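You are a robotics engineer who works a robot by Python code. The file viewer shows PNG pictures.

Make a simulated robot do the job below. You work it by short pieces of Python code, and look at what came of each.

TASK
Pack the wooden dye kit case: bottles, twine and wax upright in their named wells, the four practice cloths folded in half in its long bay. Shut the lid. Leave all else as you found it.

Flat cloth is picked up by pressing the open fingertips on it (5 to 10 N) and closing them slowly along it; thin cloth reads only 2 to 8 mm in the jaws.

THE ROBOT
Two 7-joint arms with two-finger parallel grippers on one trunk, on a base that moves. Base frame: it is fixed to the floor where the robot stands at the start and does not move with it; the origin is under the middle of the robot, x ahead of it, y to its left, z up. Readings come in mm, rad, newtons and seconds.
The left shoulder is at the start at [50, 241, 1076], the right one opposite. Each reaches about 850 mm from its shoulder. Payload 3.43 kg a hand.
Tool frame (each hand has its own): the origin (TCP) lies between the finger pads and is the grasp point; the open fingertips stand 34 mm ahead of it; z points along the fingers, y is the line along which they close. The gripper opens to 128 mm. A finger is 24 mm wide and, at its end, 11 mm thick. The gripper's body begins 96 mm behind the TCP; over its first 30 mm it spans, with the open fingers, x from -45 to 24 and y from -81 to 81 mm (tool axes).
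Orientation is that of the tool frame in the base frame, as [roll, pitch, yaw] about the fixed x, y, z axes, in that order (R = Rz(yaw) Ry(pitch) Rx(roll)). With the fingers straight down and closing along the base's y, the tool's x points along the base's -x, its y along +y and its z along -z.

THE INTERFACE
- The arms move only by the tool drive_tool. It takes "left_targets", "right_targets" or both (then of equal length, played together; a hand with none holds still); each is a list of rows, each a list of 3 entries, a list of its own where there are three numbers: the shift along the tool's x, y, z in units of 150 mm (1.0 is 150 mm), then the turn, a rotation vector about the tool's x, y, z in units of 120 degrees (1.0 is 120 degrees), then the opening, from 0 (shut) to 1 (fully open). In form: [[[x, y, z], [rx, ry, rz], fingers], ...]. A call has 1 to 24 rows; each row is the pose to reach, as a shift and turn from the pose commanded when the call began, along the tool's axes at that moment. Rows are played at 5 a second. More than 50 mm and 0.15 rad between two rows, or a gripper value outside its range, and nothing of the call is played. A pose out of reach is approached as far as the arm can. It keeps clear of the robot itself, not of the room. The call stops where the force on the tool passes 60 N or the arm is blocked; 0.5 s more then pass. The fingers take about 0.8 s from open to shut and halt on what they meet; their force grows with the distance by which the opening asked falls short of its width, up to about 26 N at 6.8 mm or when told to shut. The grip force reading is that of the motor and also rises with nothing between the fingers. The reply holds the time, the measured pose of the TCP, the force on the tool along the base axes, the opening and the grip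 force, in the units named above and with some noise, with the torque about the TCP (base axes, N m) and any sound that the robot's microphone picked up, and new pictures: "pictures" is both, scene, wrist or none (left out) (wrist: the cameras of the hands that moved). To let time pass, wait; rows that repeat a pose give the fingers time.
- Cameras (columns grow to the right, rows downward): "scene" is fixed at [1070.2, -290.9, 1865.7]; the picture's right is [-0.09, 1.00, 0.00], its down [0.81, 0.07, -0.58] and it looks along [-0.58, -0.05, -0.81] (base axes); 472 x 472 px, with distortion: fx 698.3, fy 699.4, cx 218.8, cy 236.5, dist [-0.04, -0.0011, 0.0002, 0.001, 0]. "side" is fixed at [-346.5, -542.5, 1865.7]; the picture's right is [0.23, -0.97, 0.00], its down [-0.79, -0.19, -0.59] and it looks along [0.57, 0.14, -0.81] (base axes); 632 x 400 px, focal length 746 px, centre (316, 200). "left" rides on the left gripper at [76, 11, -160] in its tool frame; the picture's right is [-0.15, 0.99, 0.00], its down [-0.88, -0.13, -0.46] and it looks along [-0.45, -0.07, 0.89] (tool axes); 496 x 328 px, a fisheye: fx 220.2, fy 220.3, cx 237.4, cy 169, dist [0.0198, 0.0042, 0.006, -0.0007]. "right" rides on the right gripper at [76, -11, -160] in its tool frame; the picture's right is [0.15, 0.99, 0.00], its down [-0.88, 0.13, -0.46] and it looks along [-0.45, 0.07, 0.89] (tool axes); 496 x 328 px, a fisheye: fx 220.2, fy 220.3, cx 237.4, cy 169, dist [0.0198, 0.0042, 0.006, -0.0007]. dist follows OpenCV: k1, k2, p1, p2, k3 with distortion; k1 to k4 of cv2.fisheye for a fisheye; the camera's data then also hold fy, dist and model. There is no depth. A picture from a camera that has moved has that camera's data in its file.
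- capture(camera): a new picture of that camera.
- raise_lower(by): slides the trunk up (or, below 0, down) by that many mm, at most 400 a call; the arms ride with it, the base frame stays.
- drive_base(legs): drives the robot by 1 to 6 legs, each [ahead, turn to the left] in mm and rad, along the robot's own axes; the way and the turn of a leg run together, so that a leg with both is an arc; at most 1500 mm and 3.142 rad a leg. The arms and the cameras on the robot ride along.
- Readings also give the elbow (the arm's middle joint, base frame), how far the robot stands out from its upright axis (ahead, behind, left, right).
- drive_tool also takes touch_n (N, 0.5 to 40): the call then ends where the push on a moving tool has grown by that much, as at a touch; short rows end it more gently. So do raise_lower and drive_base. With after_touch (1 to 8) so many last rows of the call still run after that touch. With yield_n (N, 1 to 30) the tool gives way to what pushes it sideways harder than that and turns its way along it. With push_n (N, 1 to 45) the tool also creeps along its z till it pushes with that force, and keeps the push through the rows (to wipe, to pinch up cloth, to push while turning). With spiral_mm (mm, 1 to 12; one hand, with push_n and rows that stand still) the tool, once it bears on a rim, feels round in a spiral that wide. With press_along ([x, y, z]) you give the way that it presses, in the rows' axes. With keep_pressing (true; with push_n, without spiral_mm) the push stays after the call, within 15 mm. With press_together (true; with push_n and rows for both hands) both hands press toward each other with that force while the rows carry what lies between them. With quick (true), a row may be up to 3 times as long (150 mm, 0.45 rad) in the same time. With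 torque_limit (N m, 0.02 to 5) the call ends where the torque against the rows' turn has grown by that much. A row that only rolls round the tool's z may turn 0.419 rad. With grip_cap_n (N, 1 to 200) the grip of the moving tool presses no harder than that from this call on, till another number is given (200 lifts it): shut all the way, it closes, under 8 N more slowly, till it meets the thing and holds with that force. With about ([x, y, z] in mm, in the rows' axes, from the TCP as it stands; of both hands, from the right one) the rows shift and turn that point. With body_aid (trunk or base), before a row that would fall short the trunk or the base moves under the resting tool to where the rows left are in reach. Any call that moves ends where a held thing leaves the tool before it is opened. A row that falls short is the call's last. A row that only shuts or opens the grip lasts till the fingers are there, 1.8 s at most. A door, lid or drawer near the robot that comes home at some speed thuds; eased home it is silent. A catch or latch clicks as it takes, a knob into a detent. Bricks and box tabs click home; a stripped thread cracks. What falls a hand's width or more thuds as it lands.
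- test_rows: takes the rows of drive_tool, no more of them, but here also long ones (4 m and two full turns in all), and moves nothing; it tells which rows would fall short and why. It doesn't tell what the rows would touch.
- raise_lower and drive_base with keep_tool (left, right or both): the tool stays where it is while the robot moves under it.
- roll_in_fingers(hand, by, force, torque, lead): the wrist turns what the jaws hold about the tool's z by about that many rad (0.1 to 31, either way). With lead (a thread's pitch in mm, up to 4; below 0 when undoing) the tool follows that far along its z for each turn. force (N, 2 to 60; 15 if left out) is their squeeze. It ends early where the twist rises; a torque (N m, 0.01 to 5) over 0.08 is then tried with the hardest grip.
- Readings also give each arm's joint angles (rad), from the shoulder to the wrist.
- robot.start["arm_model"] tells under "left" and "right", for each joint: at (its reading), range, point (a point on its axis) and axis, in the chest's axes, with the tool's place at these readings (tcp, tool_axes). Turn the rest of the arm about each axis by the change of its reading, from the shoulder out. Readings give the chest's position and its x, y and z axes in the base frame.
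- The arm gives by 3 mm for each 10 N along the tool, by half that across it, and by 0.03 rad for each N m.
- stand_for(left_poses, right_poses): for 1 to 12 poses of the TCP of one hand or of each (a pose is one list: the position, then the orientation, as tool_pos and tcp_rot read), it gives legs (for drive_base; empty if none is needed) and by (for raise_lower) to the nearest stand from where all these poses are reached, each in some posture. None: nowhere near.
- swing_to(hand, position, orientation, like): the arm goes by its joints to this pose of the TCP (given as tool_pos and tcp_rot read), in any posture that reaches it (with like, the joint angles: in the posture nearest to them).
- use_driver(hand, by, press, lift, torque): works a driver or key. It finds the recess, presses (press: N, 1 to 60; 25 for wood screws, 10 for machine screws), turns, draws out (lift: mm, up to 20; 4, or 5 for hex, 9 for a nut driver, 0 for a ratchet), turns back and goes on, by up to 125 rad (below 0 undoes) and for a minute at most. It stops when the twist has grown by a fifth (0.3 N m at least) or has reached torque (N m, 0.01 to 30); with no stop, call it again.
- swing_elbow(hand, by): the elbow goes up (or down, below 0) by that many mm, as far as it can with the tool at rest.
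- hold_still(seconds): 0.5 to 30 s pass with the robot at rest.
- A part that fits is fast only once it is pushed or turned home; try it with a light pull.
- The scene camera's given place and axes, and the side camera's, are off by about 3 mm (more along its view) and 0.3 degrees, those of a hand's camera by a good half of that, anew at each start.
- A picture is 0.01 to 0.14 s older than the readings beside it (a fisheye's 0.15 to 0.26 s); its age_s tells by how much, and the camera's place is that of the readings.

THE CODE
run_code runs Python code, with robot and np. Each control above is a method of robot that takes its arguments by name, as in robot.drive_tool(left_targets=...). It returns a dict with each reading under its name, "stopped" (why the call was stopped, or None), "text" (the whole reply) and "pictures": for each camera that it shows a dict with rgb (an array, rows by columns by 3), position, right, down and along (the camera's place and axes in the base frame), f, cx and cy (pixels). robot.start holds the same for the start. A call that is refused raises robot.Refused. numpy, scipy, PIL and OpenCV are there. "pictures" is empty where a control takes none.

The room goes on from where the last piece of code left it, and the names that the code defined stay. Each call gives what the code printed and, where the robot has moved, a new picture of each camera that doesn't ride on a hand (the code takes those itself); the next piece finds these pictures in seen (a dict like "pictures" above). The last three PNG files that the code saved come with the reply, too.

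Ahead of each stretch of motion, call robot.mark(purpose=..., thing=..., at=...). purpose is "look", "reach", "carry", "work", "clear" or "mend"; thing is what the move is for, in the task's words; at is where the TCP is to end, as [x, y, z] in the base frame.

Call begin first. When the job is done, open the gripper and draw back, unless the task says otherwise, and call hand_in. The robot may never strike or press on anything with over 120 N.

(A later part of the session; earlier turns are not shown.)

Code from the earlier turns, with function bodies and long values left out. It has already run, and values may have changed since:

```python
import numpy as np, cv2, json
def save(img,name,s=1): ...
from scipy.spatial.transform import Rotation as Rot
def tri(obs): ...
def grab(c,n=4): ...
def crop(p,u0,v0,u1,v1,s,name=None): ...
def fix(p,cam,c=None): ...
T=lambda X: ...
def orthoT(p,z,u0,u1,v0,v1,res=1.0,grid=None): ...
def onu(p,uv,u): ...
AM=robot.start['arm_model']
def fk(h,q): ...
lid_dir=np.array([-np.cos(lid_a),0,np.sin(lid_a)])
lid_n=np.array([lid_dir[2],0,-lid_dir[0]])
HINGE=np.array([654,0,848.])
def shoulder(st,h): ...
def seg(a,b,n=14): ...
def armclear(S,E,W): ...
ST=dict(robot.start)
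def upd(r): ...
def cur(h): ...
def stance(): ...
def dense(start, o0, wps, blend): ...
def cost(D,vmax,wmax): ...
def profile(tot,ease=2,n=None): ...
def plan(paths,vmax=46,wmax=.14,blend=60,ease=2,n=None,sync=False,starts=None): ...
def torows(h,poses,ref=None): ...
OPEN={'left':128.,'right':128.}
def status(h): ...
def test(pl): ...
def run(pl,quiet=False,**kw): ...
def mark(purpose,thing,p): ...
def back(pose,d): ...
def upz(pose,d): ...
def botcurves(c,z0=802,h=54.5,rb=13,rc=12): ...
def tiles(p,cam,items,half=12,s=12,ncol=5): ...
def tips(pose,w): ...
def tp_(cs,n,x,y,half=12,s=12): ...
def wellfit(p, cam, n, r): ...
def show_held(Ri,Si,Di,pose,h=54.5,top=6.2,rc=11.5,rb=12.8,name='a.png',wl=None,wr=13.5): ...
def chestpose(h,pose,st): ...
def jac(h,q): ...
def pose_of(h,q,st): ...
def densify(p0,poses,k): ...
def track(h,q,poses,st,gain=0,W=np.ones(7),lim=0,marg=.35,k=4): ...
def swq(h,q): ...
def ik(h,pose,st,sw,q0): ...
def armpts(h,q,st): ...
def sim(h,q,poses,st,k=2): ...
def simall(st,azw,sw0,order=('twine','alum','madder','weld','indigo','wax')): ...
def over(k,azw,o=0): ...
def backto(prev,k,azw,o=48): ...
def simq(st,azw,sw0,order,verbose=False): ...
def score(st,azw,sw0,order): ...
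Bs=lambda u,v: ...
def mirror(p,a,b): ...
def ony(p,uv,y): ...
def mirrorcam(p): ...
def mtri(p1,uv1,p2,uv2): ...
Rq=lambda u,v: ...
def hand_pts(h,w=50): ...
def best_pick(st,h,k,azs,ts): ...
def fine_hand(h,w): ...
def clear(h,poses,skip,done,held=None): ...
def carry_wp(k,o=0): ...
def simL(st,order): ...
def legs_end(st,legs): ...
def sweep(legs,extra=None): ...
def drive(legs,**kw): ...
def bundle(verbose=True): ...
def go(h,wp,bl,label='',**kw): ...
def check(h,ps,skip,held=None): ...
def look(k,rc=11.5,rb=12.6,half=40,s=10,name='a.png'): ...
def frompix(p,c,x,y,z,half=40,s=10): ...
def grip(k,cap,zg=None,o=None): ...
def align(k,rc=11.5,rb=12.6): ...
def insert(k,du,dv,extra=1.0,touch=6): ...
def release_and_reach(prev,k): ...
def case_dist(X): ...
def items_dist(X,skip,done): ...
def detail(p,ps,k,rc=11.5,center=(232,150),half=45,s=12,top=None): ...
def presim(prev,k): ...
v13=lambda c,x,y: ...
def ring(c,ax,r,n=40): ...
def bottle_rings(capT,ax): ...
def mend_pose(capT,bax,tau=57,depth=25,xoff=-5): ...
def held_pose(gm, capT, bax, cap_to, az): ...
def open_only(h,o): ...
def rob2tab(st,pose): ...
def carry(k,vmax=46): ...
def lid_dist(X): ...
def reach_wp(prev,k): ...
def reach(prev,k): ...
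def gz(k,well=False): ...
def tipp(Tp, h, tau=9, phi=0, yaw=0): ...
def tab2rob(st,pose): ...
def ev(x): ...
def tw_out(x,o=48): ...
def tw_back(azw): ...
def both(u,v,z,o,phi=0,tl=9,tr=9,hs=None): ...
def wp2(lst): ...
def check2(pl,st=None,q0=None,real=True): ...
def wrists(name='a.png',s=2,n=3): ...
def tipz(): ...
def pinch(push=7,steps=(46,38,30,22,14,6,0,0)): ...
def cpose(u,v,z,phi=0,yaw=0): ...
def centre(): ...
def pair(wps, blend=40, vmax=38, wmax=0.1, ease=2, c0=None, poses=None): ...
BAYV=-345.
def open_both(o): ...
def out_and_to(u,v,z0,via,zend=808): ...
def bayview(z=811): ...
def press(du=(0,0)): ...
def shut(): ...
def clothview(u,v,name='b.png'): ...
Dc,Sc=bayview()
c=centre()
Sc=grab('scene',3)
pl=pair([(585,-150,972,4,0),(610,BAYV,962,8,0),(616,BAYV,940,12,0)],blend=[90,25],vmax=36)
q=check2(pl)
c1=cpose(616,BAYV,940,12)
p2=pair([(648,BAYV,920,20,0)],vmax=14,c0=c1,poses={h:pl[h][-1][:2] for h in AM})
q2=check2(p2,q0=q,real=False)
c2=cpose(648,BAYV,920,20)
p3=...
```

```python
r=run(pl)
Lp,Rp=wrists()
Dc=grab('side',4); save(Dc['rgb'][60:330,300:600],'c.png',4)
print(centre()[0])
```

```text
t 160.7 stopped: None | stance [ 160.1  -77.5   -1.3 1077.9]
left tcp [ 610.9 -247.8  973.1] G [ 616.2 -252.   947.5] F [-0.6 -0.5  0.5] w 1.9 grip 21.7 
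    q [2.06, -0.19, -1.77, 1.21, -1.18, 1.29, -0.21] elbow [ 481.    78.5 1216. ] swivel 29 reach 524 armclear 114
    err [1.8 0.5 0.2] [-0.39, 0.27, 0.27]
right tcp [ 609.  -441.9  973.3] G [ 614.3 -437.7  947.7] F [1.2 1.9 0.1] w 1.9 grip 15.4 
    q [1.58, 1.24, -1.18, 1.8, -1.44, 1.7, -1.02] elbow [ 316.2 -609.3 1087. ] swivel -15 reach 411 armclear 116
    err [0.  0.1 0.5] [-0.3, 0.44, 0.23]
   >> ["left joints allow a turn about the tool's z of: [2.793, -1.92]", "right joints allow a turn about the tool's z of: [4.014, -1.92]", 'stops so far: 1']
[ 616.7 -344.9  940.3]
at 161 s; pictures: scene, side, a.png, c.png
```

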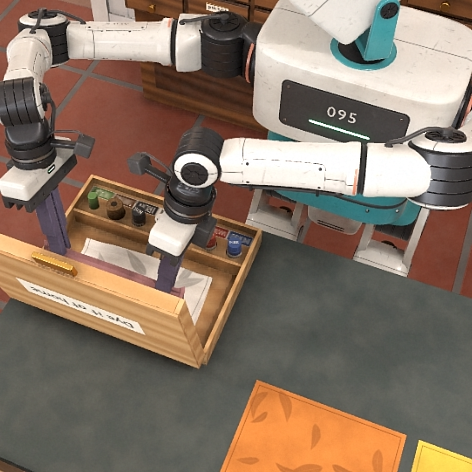

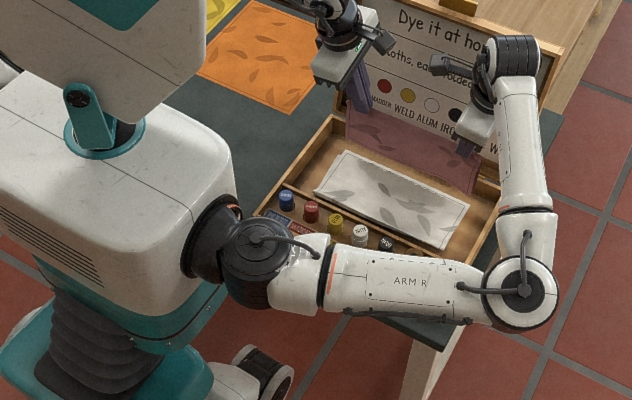

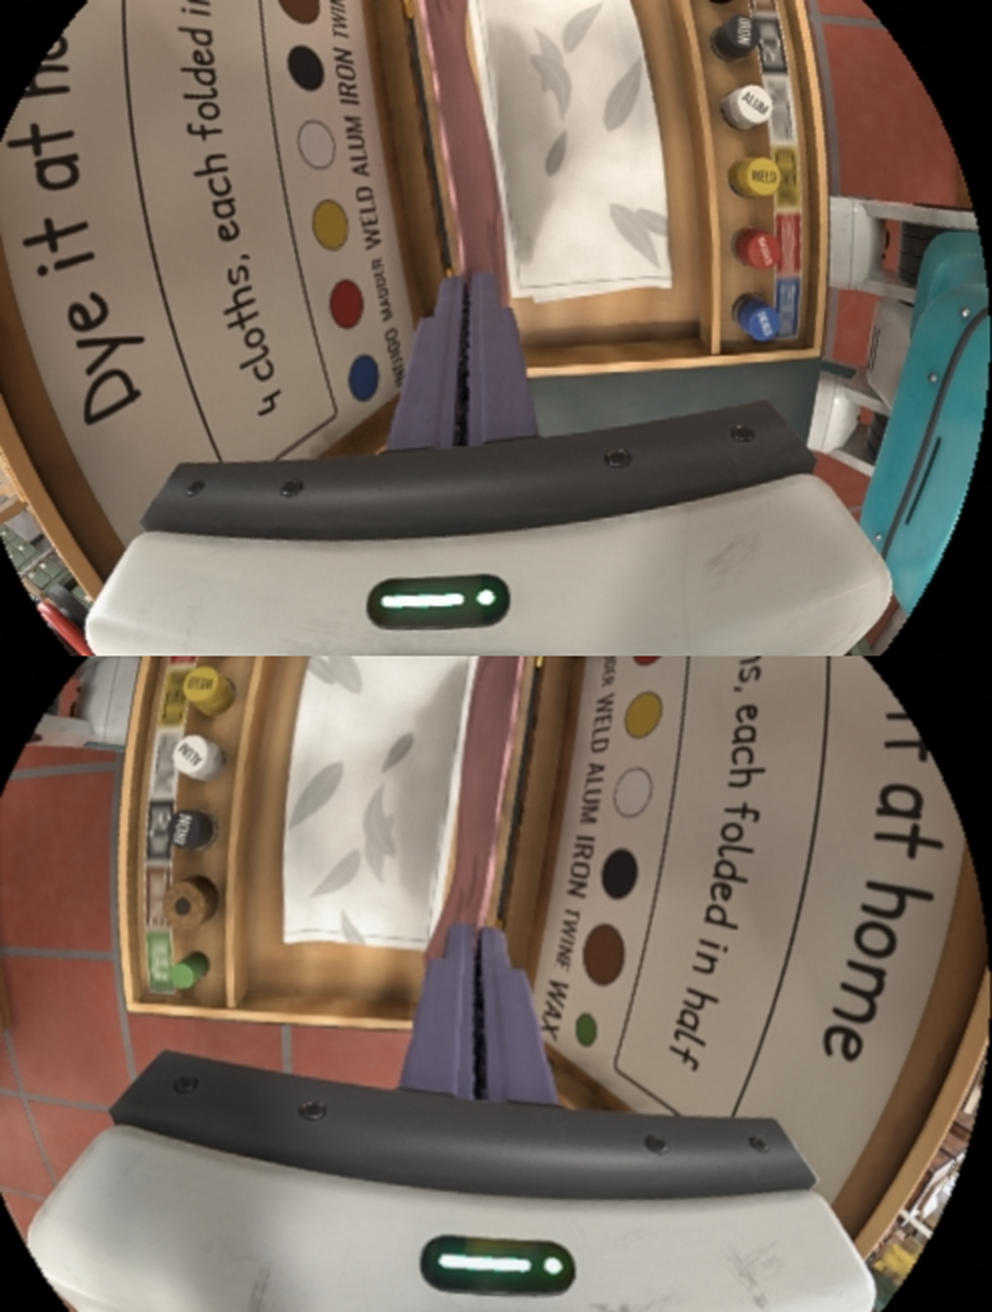

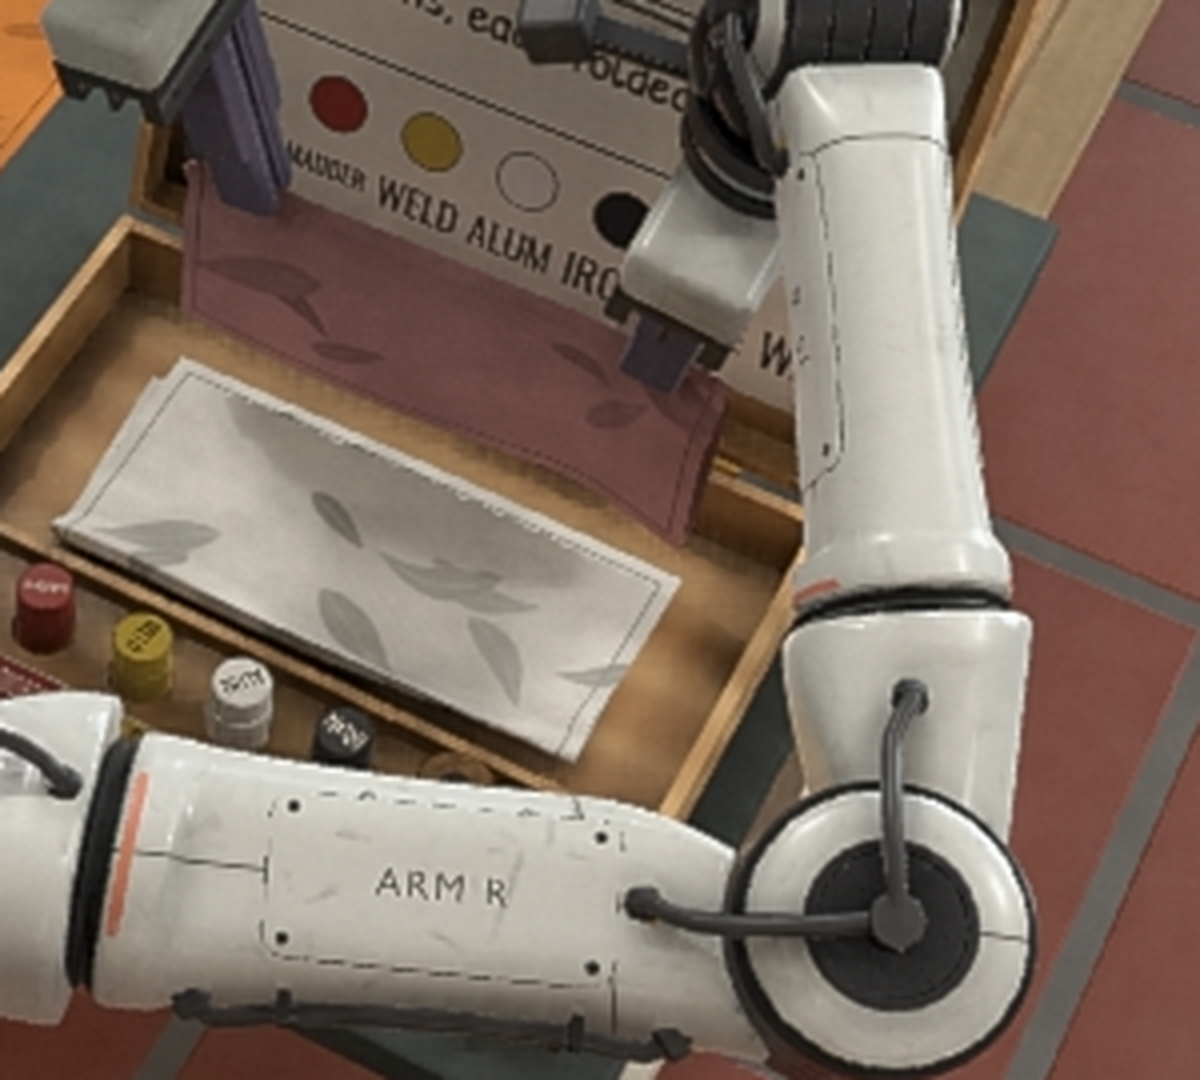

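```python
save(np.hstack([cv2.resize(Lp['rgb'][100:180,210:290],None,fx=8,fy=8,interpolation=cv2.INTER_CUBIC),cv2.resize(Rp['rgb'][100:180,180:260],None,fx=8,fy=8,interpolation=cv2.INTER_CUBIC)]),'a.png')
```

```text
at 161 s; pictures: a.png
```

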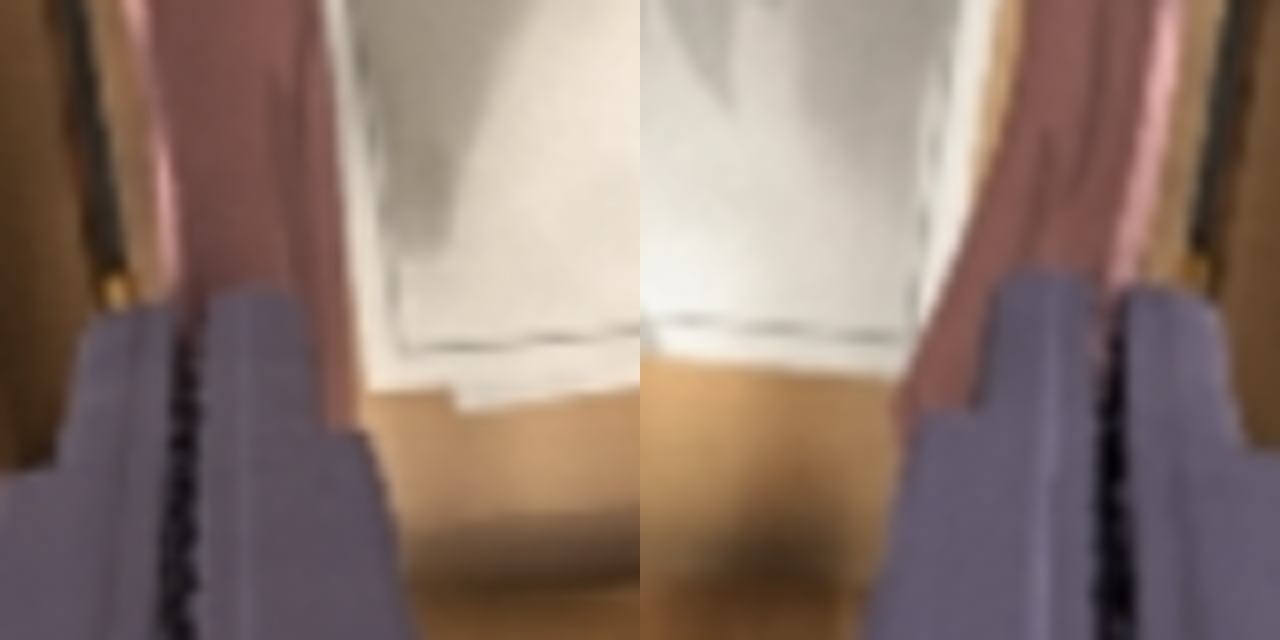

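```python
D=fix(Dc,'side')
X,e=tri([(D,(300+183/4-.4,60+315/4-.4)),(fix(Lp,'left'),(210+358/8-.4,100+420/8-.4))]); print('left hem',T(X),e)
X,e=tri([(D,(300+682/4-.4,60+548/4-.4)),(fix(Rp,'right'),(180+(895-640)/8-.4,100+425/8-.4))]); print('right hem',T(X),e)
for px in [(300,372),(400,412),(500,455),(570,478)]:
    print([onu(D,(300+px[0]/4,60+px[1]/4),u).round() for u in (610,620,630)])
```

```text
left hem [ 619.1 -221.4  838.1] [1.0, 1.0]
right hem [ 606.  -469.3  846.3] [0.4, 0.4]
[array([ 610., -285.,  846.]), array([ 620., -281.,  833.]), array([ 630., -277.,  820.])]
[array([ 610., -335.,  848.]), array([ 620., -331.,  835.]), array([ 630., -327.,  822.])]
[array([ 610., -383.,  849.]), array([ 620., -380.,  836.]), array([ 630., -377.,  823.])]
[array([ 610., -415.,  854.]), array([ 620., -413.,  841.]), array([ 630., -410.,  828.])]
at 161 s; pictures: none, as the robot has not moved
```

```python
pl=pair([(640,BAYV,924,17,0),(640,BAYV,913,18,0),(615,BAYV,902,18,0),(590,BAYV,890,17,0)],vmax=12,blend=8)
check2(pl,real=False)
r=run(pl,quiet=True)
Lp,Rp=wrists()
Dc=grab('side',4); save(Dc['rgb'][60:330,300:600],'c.png',4)
print(centre()[0])
```

```text
left n=10 arm 105 hand 6 lim 0.21(j2) sw 30..34 end 34 err 0 | lid 17 case 59 items 121 held 999 reach 481..524 [2.07, -0.19, -1.85, 1.46, -1.34, 1.14, 0.05]
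right n=10 arm 104 hand 5 lim 0.32(j6) sw -15..-8 end -8 err 0 | lid 17 case 59 items 120 held 999 reach 354..410 [1.46, 1.43, -1.22, 2.04, -1.5, 1.46, -1.02]
   >> ["left joints allow a turn about the tool's z of: [2.967, -1.745]", "right joints allow a turn about the tool's z of: [4.014, -1.92]", 'stops so far: 1']
[ 590.3 -344.1  889.9]
at 164 s; pictures: scene, side, a.png, c.png
```

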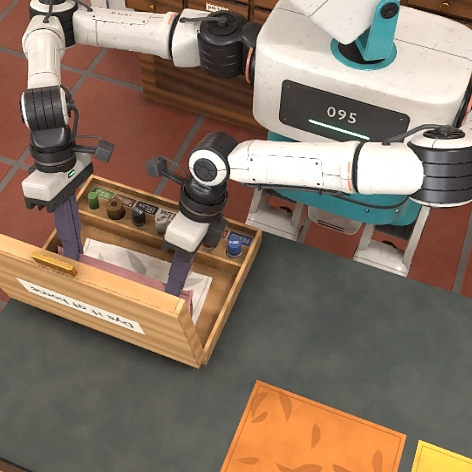

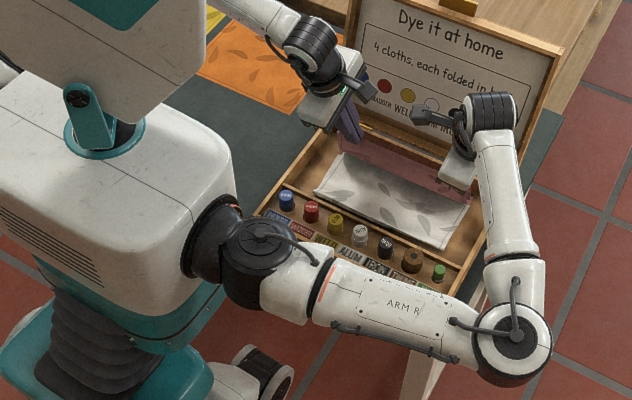

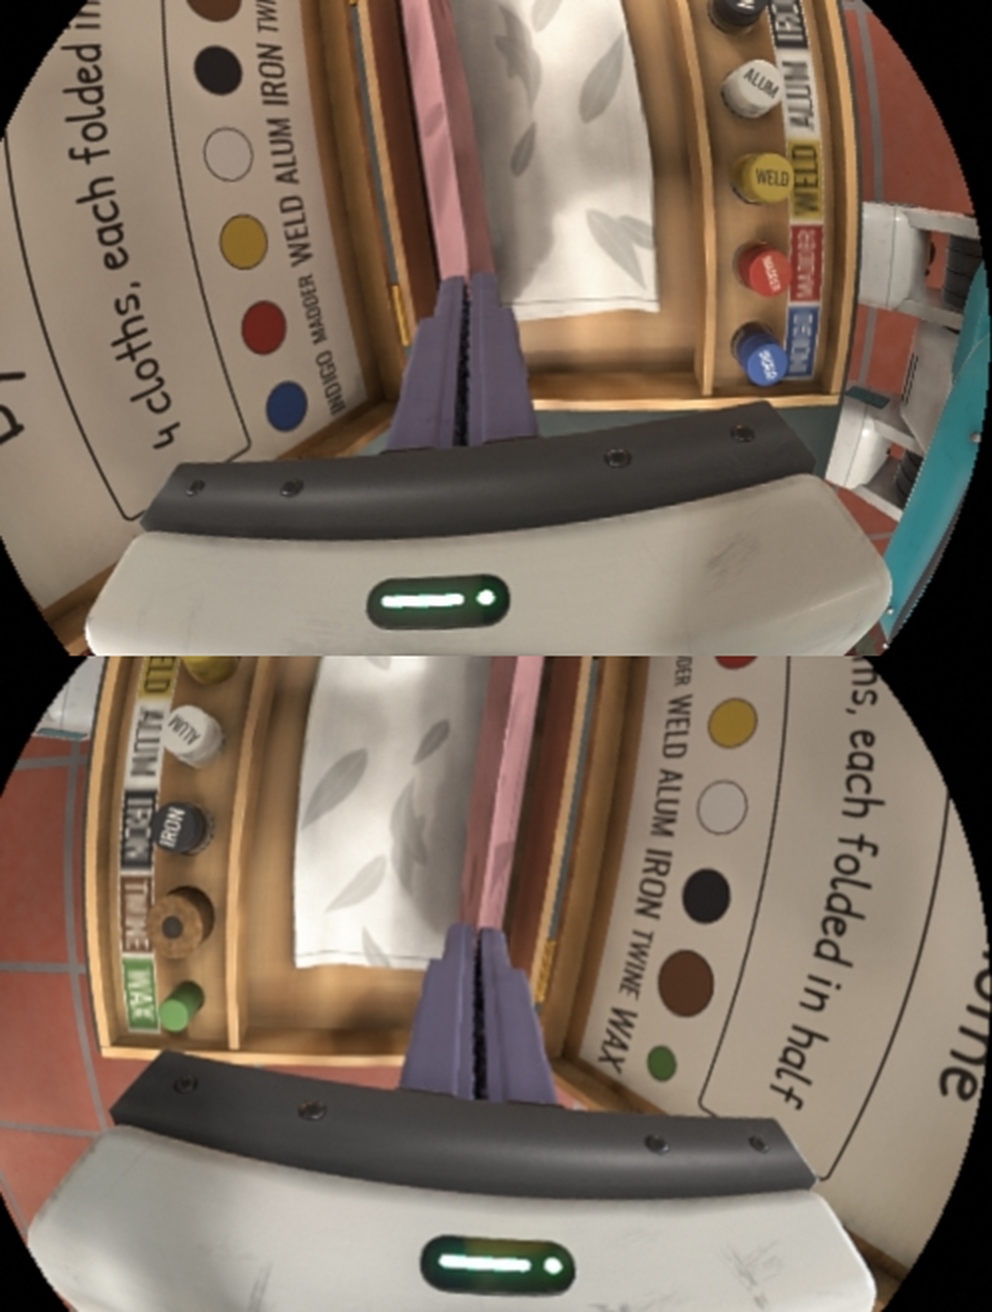

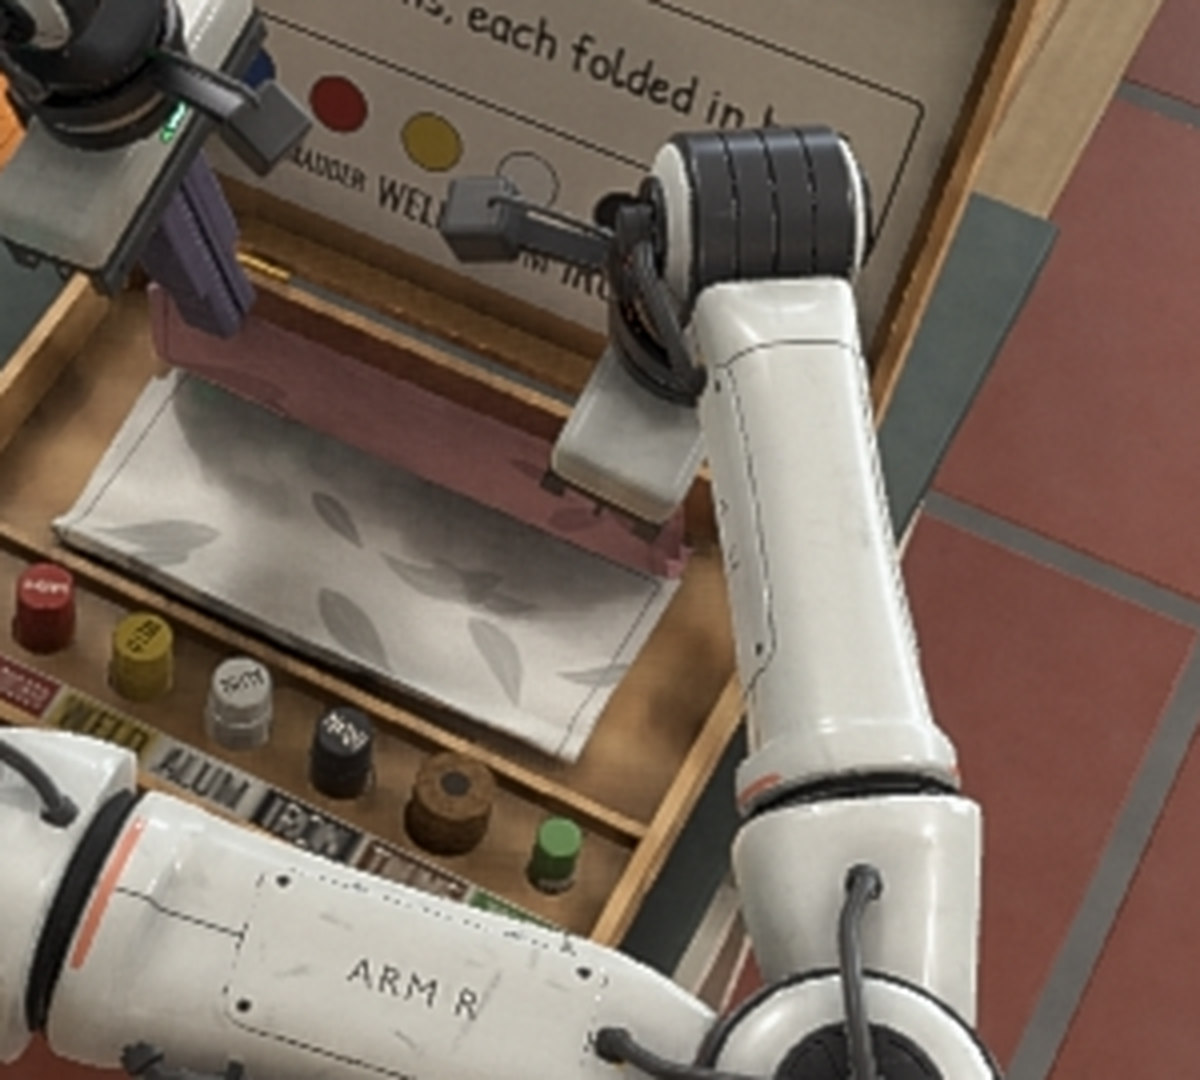

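```python
pl=pair([(566,BAYV,875,16,0),(544,BAYV,854,15,0),(526,BAYV,828,14,0)],vmax=14,blend=10)
check2(pl,real=False)
r=run(pl,quiet=True)
Lp,Rp=wrists()
Dc=grab('side',4); save(Dc['rgb'][60:330,300:600],'c.png',4)
save(np.hstack([orthoT(fix(Lp,'left'),813,455,665,-530,-160,.5,20),orthoT(fix(Rp,'right'),813,455,665,-530,-160,.5,20)]),'b.png')
print(centre()[0])
```

```text
left n=9 arm 145 hand 52 lim 0.17(j2) sw 34..35 end 35 err 0 | lid 64 case 17 items 41 held 999 reach 447..479 [2.02, -0.23, -1.9, 1.63, -1.42, 1.04, 0.26]
right n=9 arm 145 hand 52 lim 0.28(j4) sw -8..0 end 0 err 0 | lid 63 case 17 items 38 held 999 reach 303..350 [1.33, 1.63, -1.3, 2.24, -1.54, 1.29, -1.01]
   >> ["left joints allow a turn about the tool's z of: [3.142, -0.873]", "right joints allow a turn about the tool's z of: [4.014, -1.92]", 'stops so far: 1']
[ 525.9 -345.4  828. ]
at 166 s; pictures: scene, side, a.png, c.png, b.png
```

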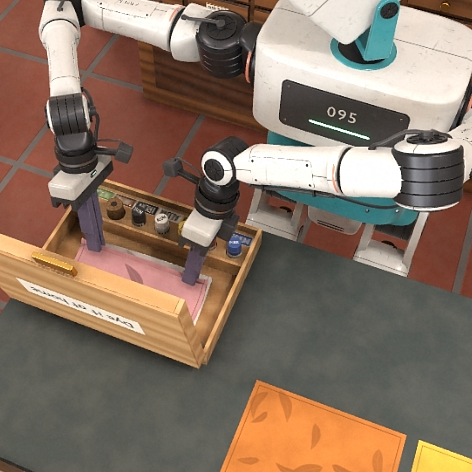

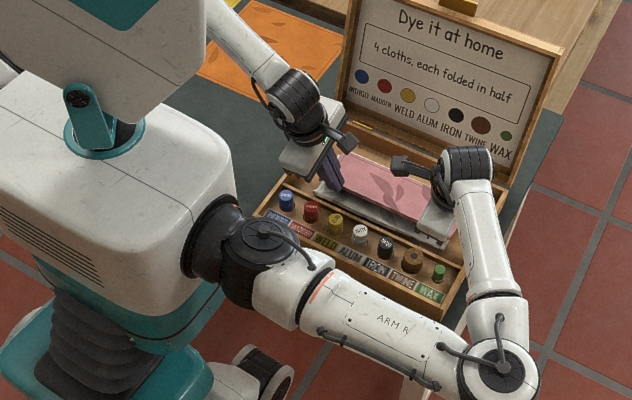

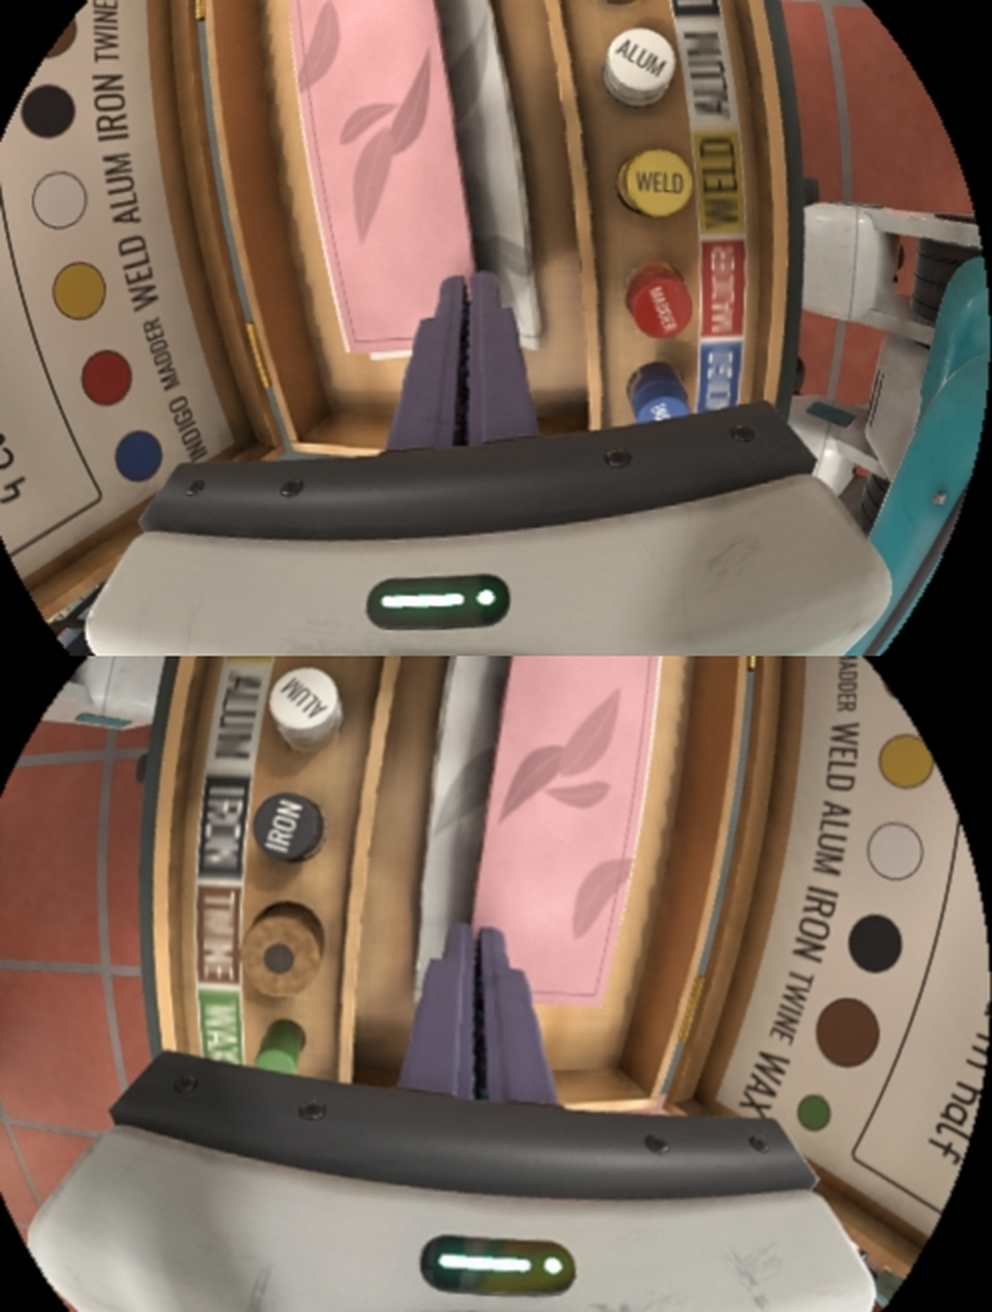

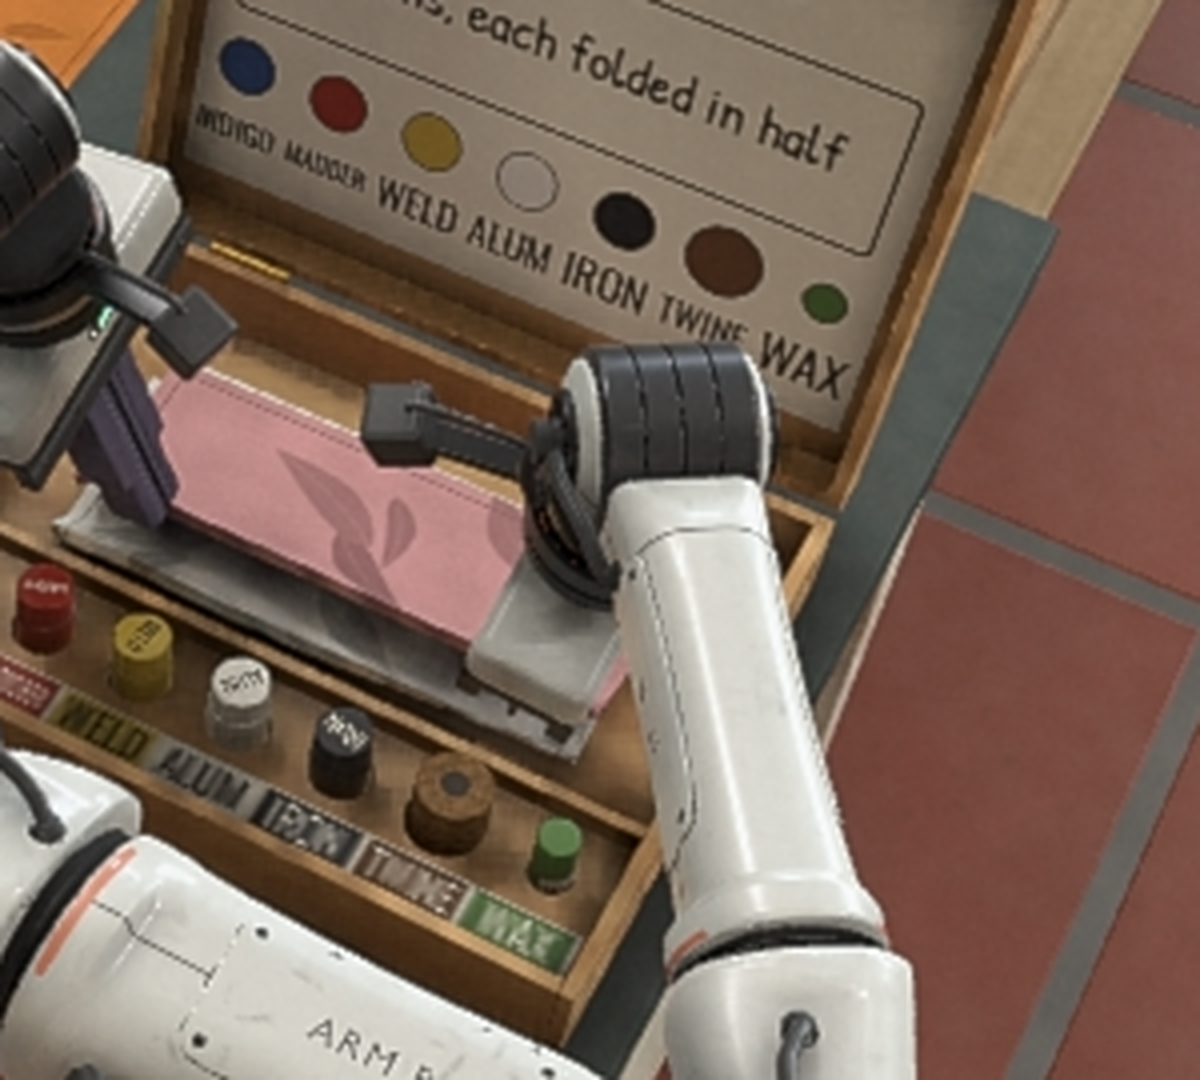

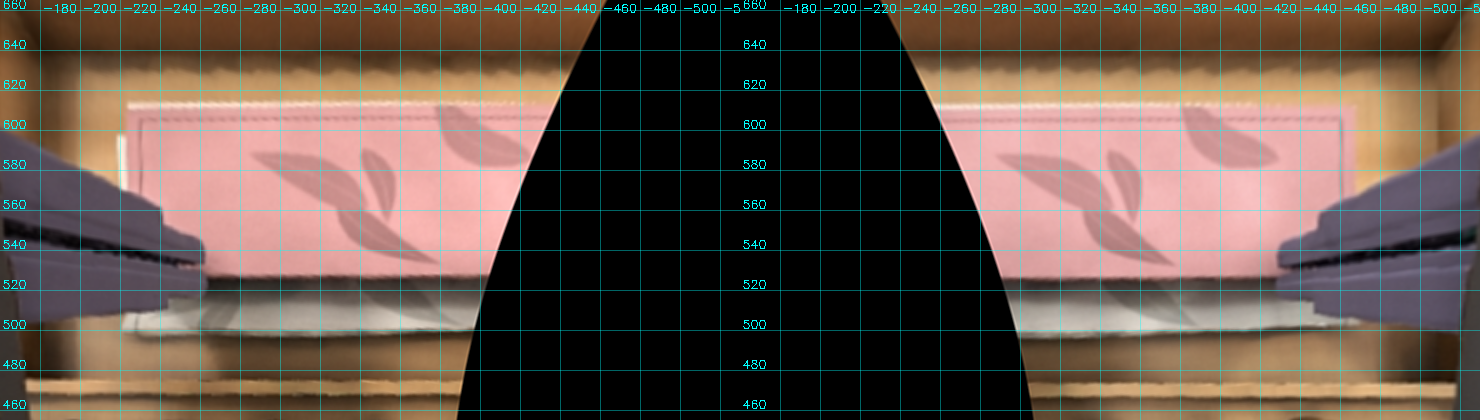

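```python
def ev(st,tl,tr,pts,sws=(-20,0,20,40)):
    out=[]
    for h in AM:
        best=None
        for sw in sws:
            q=np.array(ST[h+'_joint angles']); m=9;cl=999;er=0;rc=0
            for (u,v,z,phi) in pts:
                ps=both(u,v,z,0,phi,tl,tr)[h]
                q,e=ik(h,ps,st,sw,q); rg=np.array(AM[h]['range']); mg=np.minimum(q-rg[:,0],rg[:,1]-q); mg[3]=9
                if mg.min()<m: m=mg.min(); jm=mg.argmin()+1
                cl=min(cl,armclear(*armpts(h,q,st))); er=max(er,e); rc=max(rc,np.linalg.norm(ps[0]-236*ps[1][:,2]-shoulder(st,h)))
            out.append('%s sw%d m%.2f(j%d) cl%.0f%s'%(h[0],sw,m,jm,cl,' X' if er>.003 else ''))
        out.append('reach %.0f\n     '%rc)
    return ' | '.join(out)
BAYP=[(610,BAYV,966,8),(640,BAYV,920,17),(526,BAYV,834,14)]
for st in [(165,60,-18,1090),(165,80,-20,1090),(165,80,-25,1090),(165,100,-25,1090)]:
    print('bay',st,'\n     ',ev(st,13,5,BAYP,(0,20,40)))
for st in [(170,60,0,1090),(170,80,-2,1090),(170,100,-3,1090)]:
    print('orange',st,'\n     ',ev(st,15,3,[(770,41.4,802,0),(740,41,905,0)],(-20,0,20)))
for st in [(170,185,6,1090),(170,220,4,1090),(170,250,2,1090)]:
    print('yellow',st,'\n     ',ev(st,12,6,[(770,311.6,802,0),(740,311,905,0)],(-20,0,20)))
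print(AM['left']['range']); print(ST['stands out'])
```

```text
bay (165, 60, -18, 1090) 
      l sw0 m0.17(j2) cl101 | l sw20 m0.15(j2) cl101 | l sw40 m0.08(j2) cl101 | reach 564
      | r sw0 m0.36(j6) cl105 | r sw20 m0.15(j3) cl105 | r sw40 m0.00(j3) cl105 X | reach 534
     
bay (165, 80, -20, 1090) 
      l sw0 m0.13(j2) cl101 | l sw20 m0.13(j2) cl101 | l sw40 m0.06(j2) cl101 | reach 574
      | r sw0 m0.35(j6) cl105 | r sw20 m0.23(j3) cl105 | r sw40 m0.00(j3) cl105 X | reach 552
     
bay (165, 80, -25, 1090) 
      l sw0 m0.26(j2) cl101 | l sw20 m0.23(j2) cl101 | l sw40 m0.16(j2) cl101 | reach 555
      | r sw0 m0.34(j6) cl105 | r sw20 m0.38(j3) cl105 | r sw40 m0.00(j3) cl105 X | reach 571
     
bay (165, 100, -25, 1090) 
      l sw0 m0.19(j2) cl101 | l sw20 m0.17(j2) cl101 | l sw40 m0.10(j2) cl101 | reach 572
      | r sw0 m0.33(j6) cl105 | r sw20 m0.38(j3) cl105 | r sw40 m0.00(j3) cl105 X | reach 582
     
orange (170, 60, 0, 1090) 
      l sw-20 m0.31(j6) cl320 | l sw0 m0.50(j6) cl320 | l sw20 m0.63(j3) cl320 | reach 559
      | r sw-20 m0.15(j6) cl4 | r sw0 m0.34(j6) cl3 | r sw20 m0.52(j6) cl7 | reach 563
     
orange (170, 80, -2, 1090) 
      l sw-20 m0.32(j6) cl320 | l sw0 m0.51(j6) cl320 | l sw20 m0.63(j3) cl320 | reach 555
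      | r sw-20 m0.16(j6) cl11 | r sw0 m0.34(j6) cl10 | r sw20 m0.51(j6) cl13 | reach 567
     
orange (170, 100, -3, 1090) 
      l sw-20 m0.32(j6) cl320 | l sw0 m0.52(j6) cl320 | l sw20 m0.63(j3) cl320 | reach 555
      | r sw-20 m0.16(j6) cl15 | r sw0 m0.34(j6) cl14 | r sw20 m0.51(j6) cl18 | reach 569
     
yellow (170, 185, 6, 1090) 
      l sw-20 m0.24(j6) cl576 | l sw0 m0.41(j6) cl576 | l sw20 m0.57(j6) cl576 | reach 577
      | r sw-20 m0.22(j6) cl139 | r sw0 m0.39(j6) cl141 | r sw20 m0.44(j2) cl158 | reach 578
     
yellow (170, 220, 4, 1090) 
      l sw-20 m0.24(j6) cl576 | l sw0 m0.43(j6) cl576 | l sw20 m0.59(j6) cl576 | reach 567
      | r sw-20 m0.21(j6) cl149 | r sw0 m0.39(j6) cl152 | r sw20 m0.49(j2) cl168 | reach 573
     
yellow (170, 250, 2, 1090) 
      l sw-20 m0.25(j6) cl576 | l sw0 m0.44(j6) cl576 | l sw20 m0.62(j6) cl576 | reach 560
      | r sw-20 m0.21(j6) cl162 | r sw0 m0.39(j6) cl165 | r sw20 m0.51(j2) cl181 | reach 571
     
[[-1.15192, 2.96706], [-0.40143, 2.56563], [-2.56563, 2.56563], [0.03491, 2.51327], [-2.86234, 2.86234], [-2.00713, 2.00713], [-3.00197, 3.00197]]
[410.0, 280.0, 300.0, 610.0]
at 166 s; pictures: none, as the robot has not moved
```

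```python
def out_to(z0,via,end,o=54):
    c0=centre(); x=c0[0][0]
    a=pair([(x-10,BAYV,z0+24,17,28)],vmax=10,ease=0)
    st0={h:a[h][-1][:2] for h in AM}
    c1=cpose(x-10,BAYV,z0+24,17)
    up=pair([(x-4,BAYV+4,z0+66,12,34)],c0=c1,poses=st0)
    w={h:[up[h][-1]]+[x_[h] for x_ in via]+[end[h]] for h in AM}
    o0=dict(OPEN); OPEN.update(left=28,right=28)
    b=plan(w,blend=[25]+[80]*len(via),vmax=42,wmax=.1,sync=True,starts=st0); OPEN.update(o0)
    return {h:a[h]+b[h] for h in AM}
pl=out_to(828,[both(545,-290,945,44,6,10,8)],both(590,-70,945,54,0,11,7))
q=check2(pl)
from scipy.optimize import minimize
def solve3(st,goal):
    def legs(x): return [[-x[0],-np.radians(x[1])],[0,np.radians(x[2])],[x[3],-np.radians(x[4])]]
    cons={'type':'eq','fun':lambda x:legs_end(st,legs(x))-np.array(goal)}
    s=minimize(lambda x:(x[0]+x[3]+2.5*(x[1]+x[2]+x[4]))/100,[280,45,90,286,36],constraints=cons,method='SLSQP'); print(s.x); return legs(s.x)
LG=solve3(stance(),(168,150,7.5)); print(LG)
```

```text
left n=14 arm 156 hand 85 lim 0.16(j2) sw 12..38 end 12 err 0 | lid 85 case 20 items 28 held 999 reach 406..451 [2.05, 0.68, -1.75, 1.82, -1.1, 1.44, -0.44]
right n=14 arm 100 hand 43 lim 0.18(j6) sw -15..-0 end -10 err 0 | lid 43 case 20 items 28 held 999 reach 285..428 [1.67, 0.49, -1.27, 1.72, -1.38, 1.79, -0.31]
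every row is in reach
[ 38079342.7    -67323.4    -58675.5 -19044396.4      8639.1]
[[np.float64(-38079342.660695806), np.float64(1175.0151951568491)], [0, np.float64(-1024.0798796785941)], [np.float64(-19044396.384626992), np.float64(-150.78099047718987)]]
at 166 s; pictures: scene, side
```

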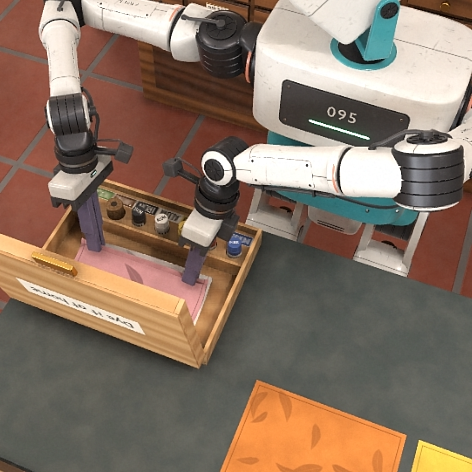

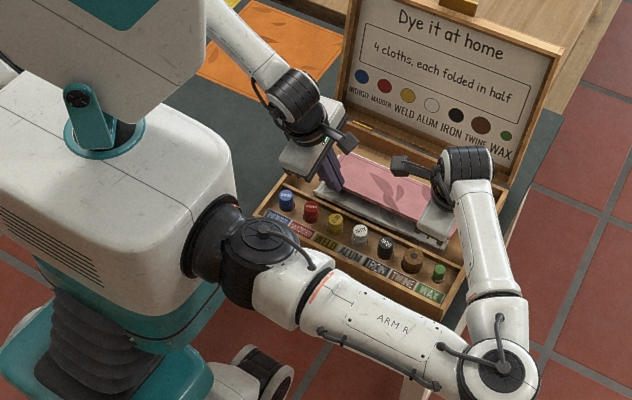

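```python
mark('clear','pink practice cloth',[570,-70,975])
open_both(28)
pl=out_to(828,[both(540,-290,945,44,6,10,8)],both(570,-70,945,54,0,11,7))
q=check2(pl,real=False)
r=run(pl)
Dc,Sc=bayview(815)
def solve3(st,goal):
    def legs(x): return [[-x[0]*100,-x[1]],[0,x[2]],[x[3]*100,-x[4]]]
    cons={'type':'eq','fun':lambda x:(legs_end(st,legs(x))-np.array(goal))/[100,100,57]}
    s=minimize(lambda x:(x[0]+x[3]+1.4*(x[1]+x[2]+x[4])),[2.8,.78,1.57,2.86,.63],bounds=[(0,5),(0,1.5),(0,3),(0,5),(0,1.5)],constraints=cons,method='SLSQP'); return [[float(a),float(b)] for a,b in legs(s.x)]
LG=solve3(stance(),(168,150,7.5)); print(LG); sweep(LG)
```

```text
t 166.8 None [27.9, 27.9]
left n=14 arm 162 hand 94 lim 0.16(j2) sw 12..38 end 12 err 0 | lid 94 case 20 items 25 held 999 reach 389..450 [2.06, 0.71, -1.74, 1.89, -1.1, 1.43, -0.39]
right n=14 arm 115 hand 62 lim 0.18(j6) sw -15..-0 end -9 err 0 | lid 62 case 20 items 23 held 999 reach 285..409 [1.67, 0.52, -1.26, 1.8, -1.36, 1.78, -0.25]
t 170.1 stopped: None | stance [ 160.   -77.6   -1.3 1077.9]
left tcp [569.6  28.  977.9] G [569.5  23.  951.9] F [-0.9 -1.3  1.1] w 54.0 grip 0.0 
    q [2.08, 0.7, -1.77, 1.9, -1.08, 1.41, -0.4] elbow [ 438.9  343.7 1197. ] swivel 13 reach 389 armclear 241
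    err [-0.4  0.  -0.5] [-0.0, 0.2, -0.02]
right tcp [ 570.3 -165.9  979.5] G [ 570.3 -162.6  953.2] F [ 0.4 -0.1 -0.7] w 53.8 grip 0.0 
    q [1.72, 0.53, -1.31, 1.8, -1.33, 1.74, -0.26] elbow [ 474.3 -466.1 1124. ] swivel -6 reach 410 armclear 116
    err [ 0.3 -0.2  0.8] [0.1, 0.02, -0.18]
   >> ["left joints allow a turn about the tool's z of: [2.618, -3.84]", "right joints allow a turn about the tool's z of: [3.316, -2.793]", 'stops so far: 1']
[[-183.03665462355514, -0.0], [0.0, 1.61899450505957], [321.78774409312564, -1.464638143685981]]
sweep (hand-lid, hand-other, arm-lid) {'left': array([181., 142., 241.]), 'right': array([62., 86., 97.])} body reaches u=318 end [168.  150.    7.5]
at 170 s; pictures: scene, side, b.png
```

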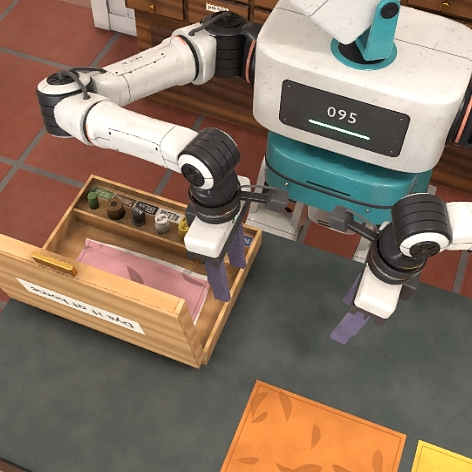

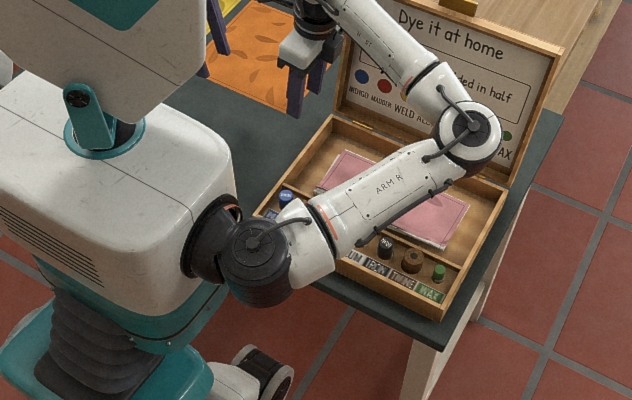

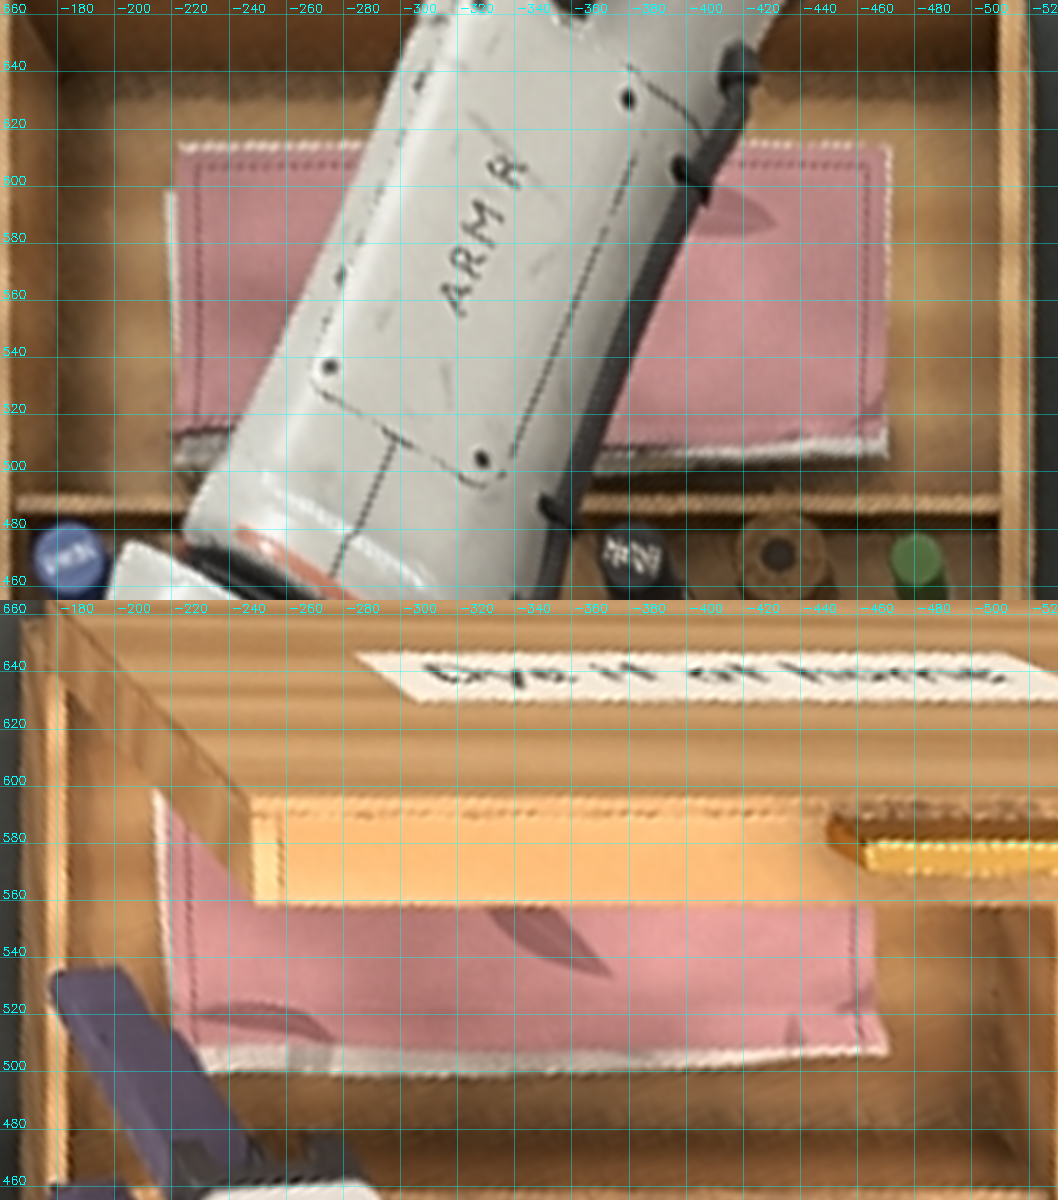

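```python
Lp,Rp=wrists(n=4)
Sc=grab('scene',8); Dc=grab('side',8)
save(np.vstack([crop(Sc,60,215,230,325,7)[:, :1190],crop(Dc,305,140,475,260,7)[:, :1190]]),'c.png')
```

```text
at 170 s; pictures: a.png, c.png
```

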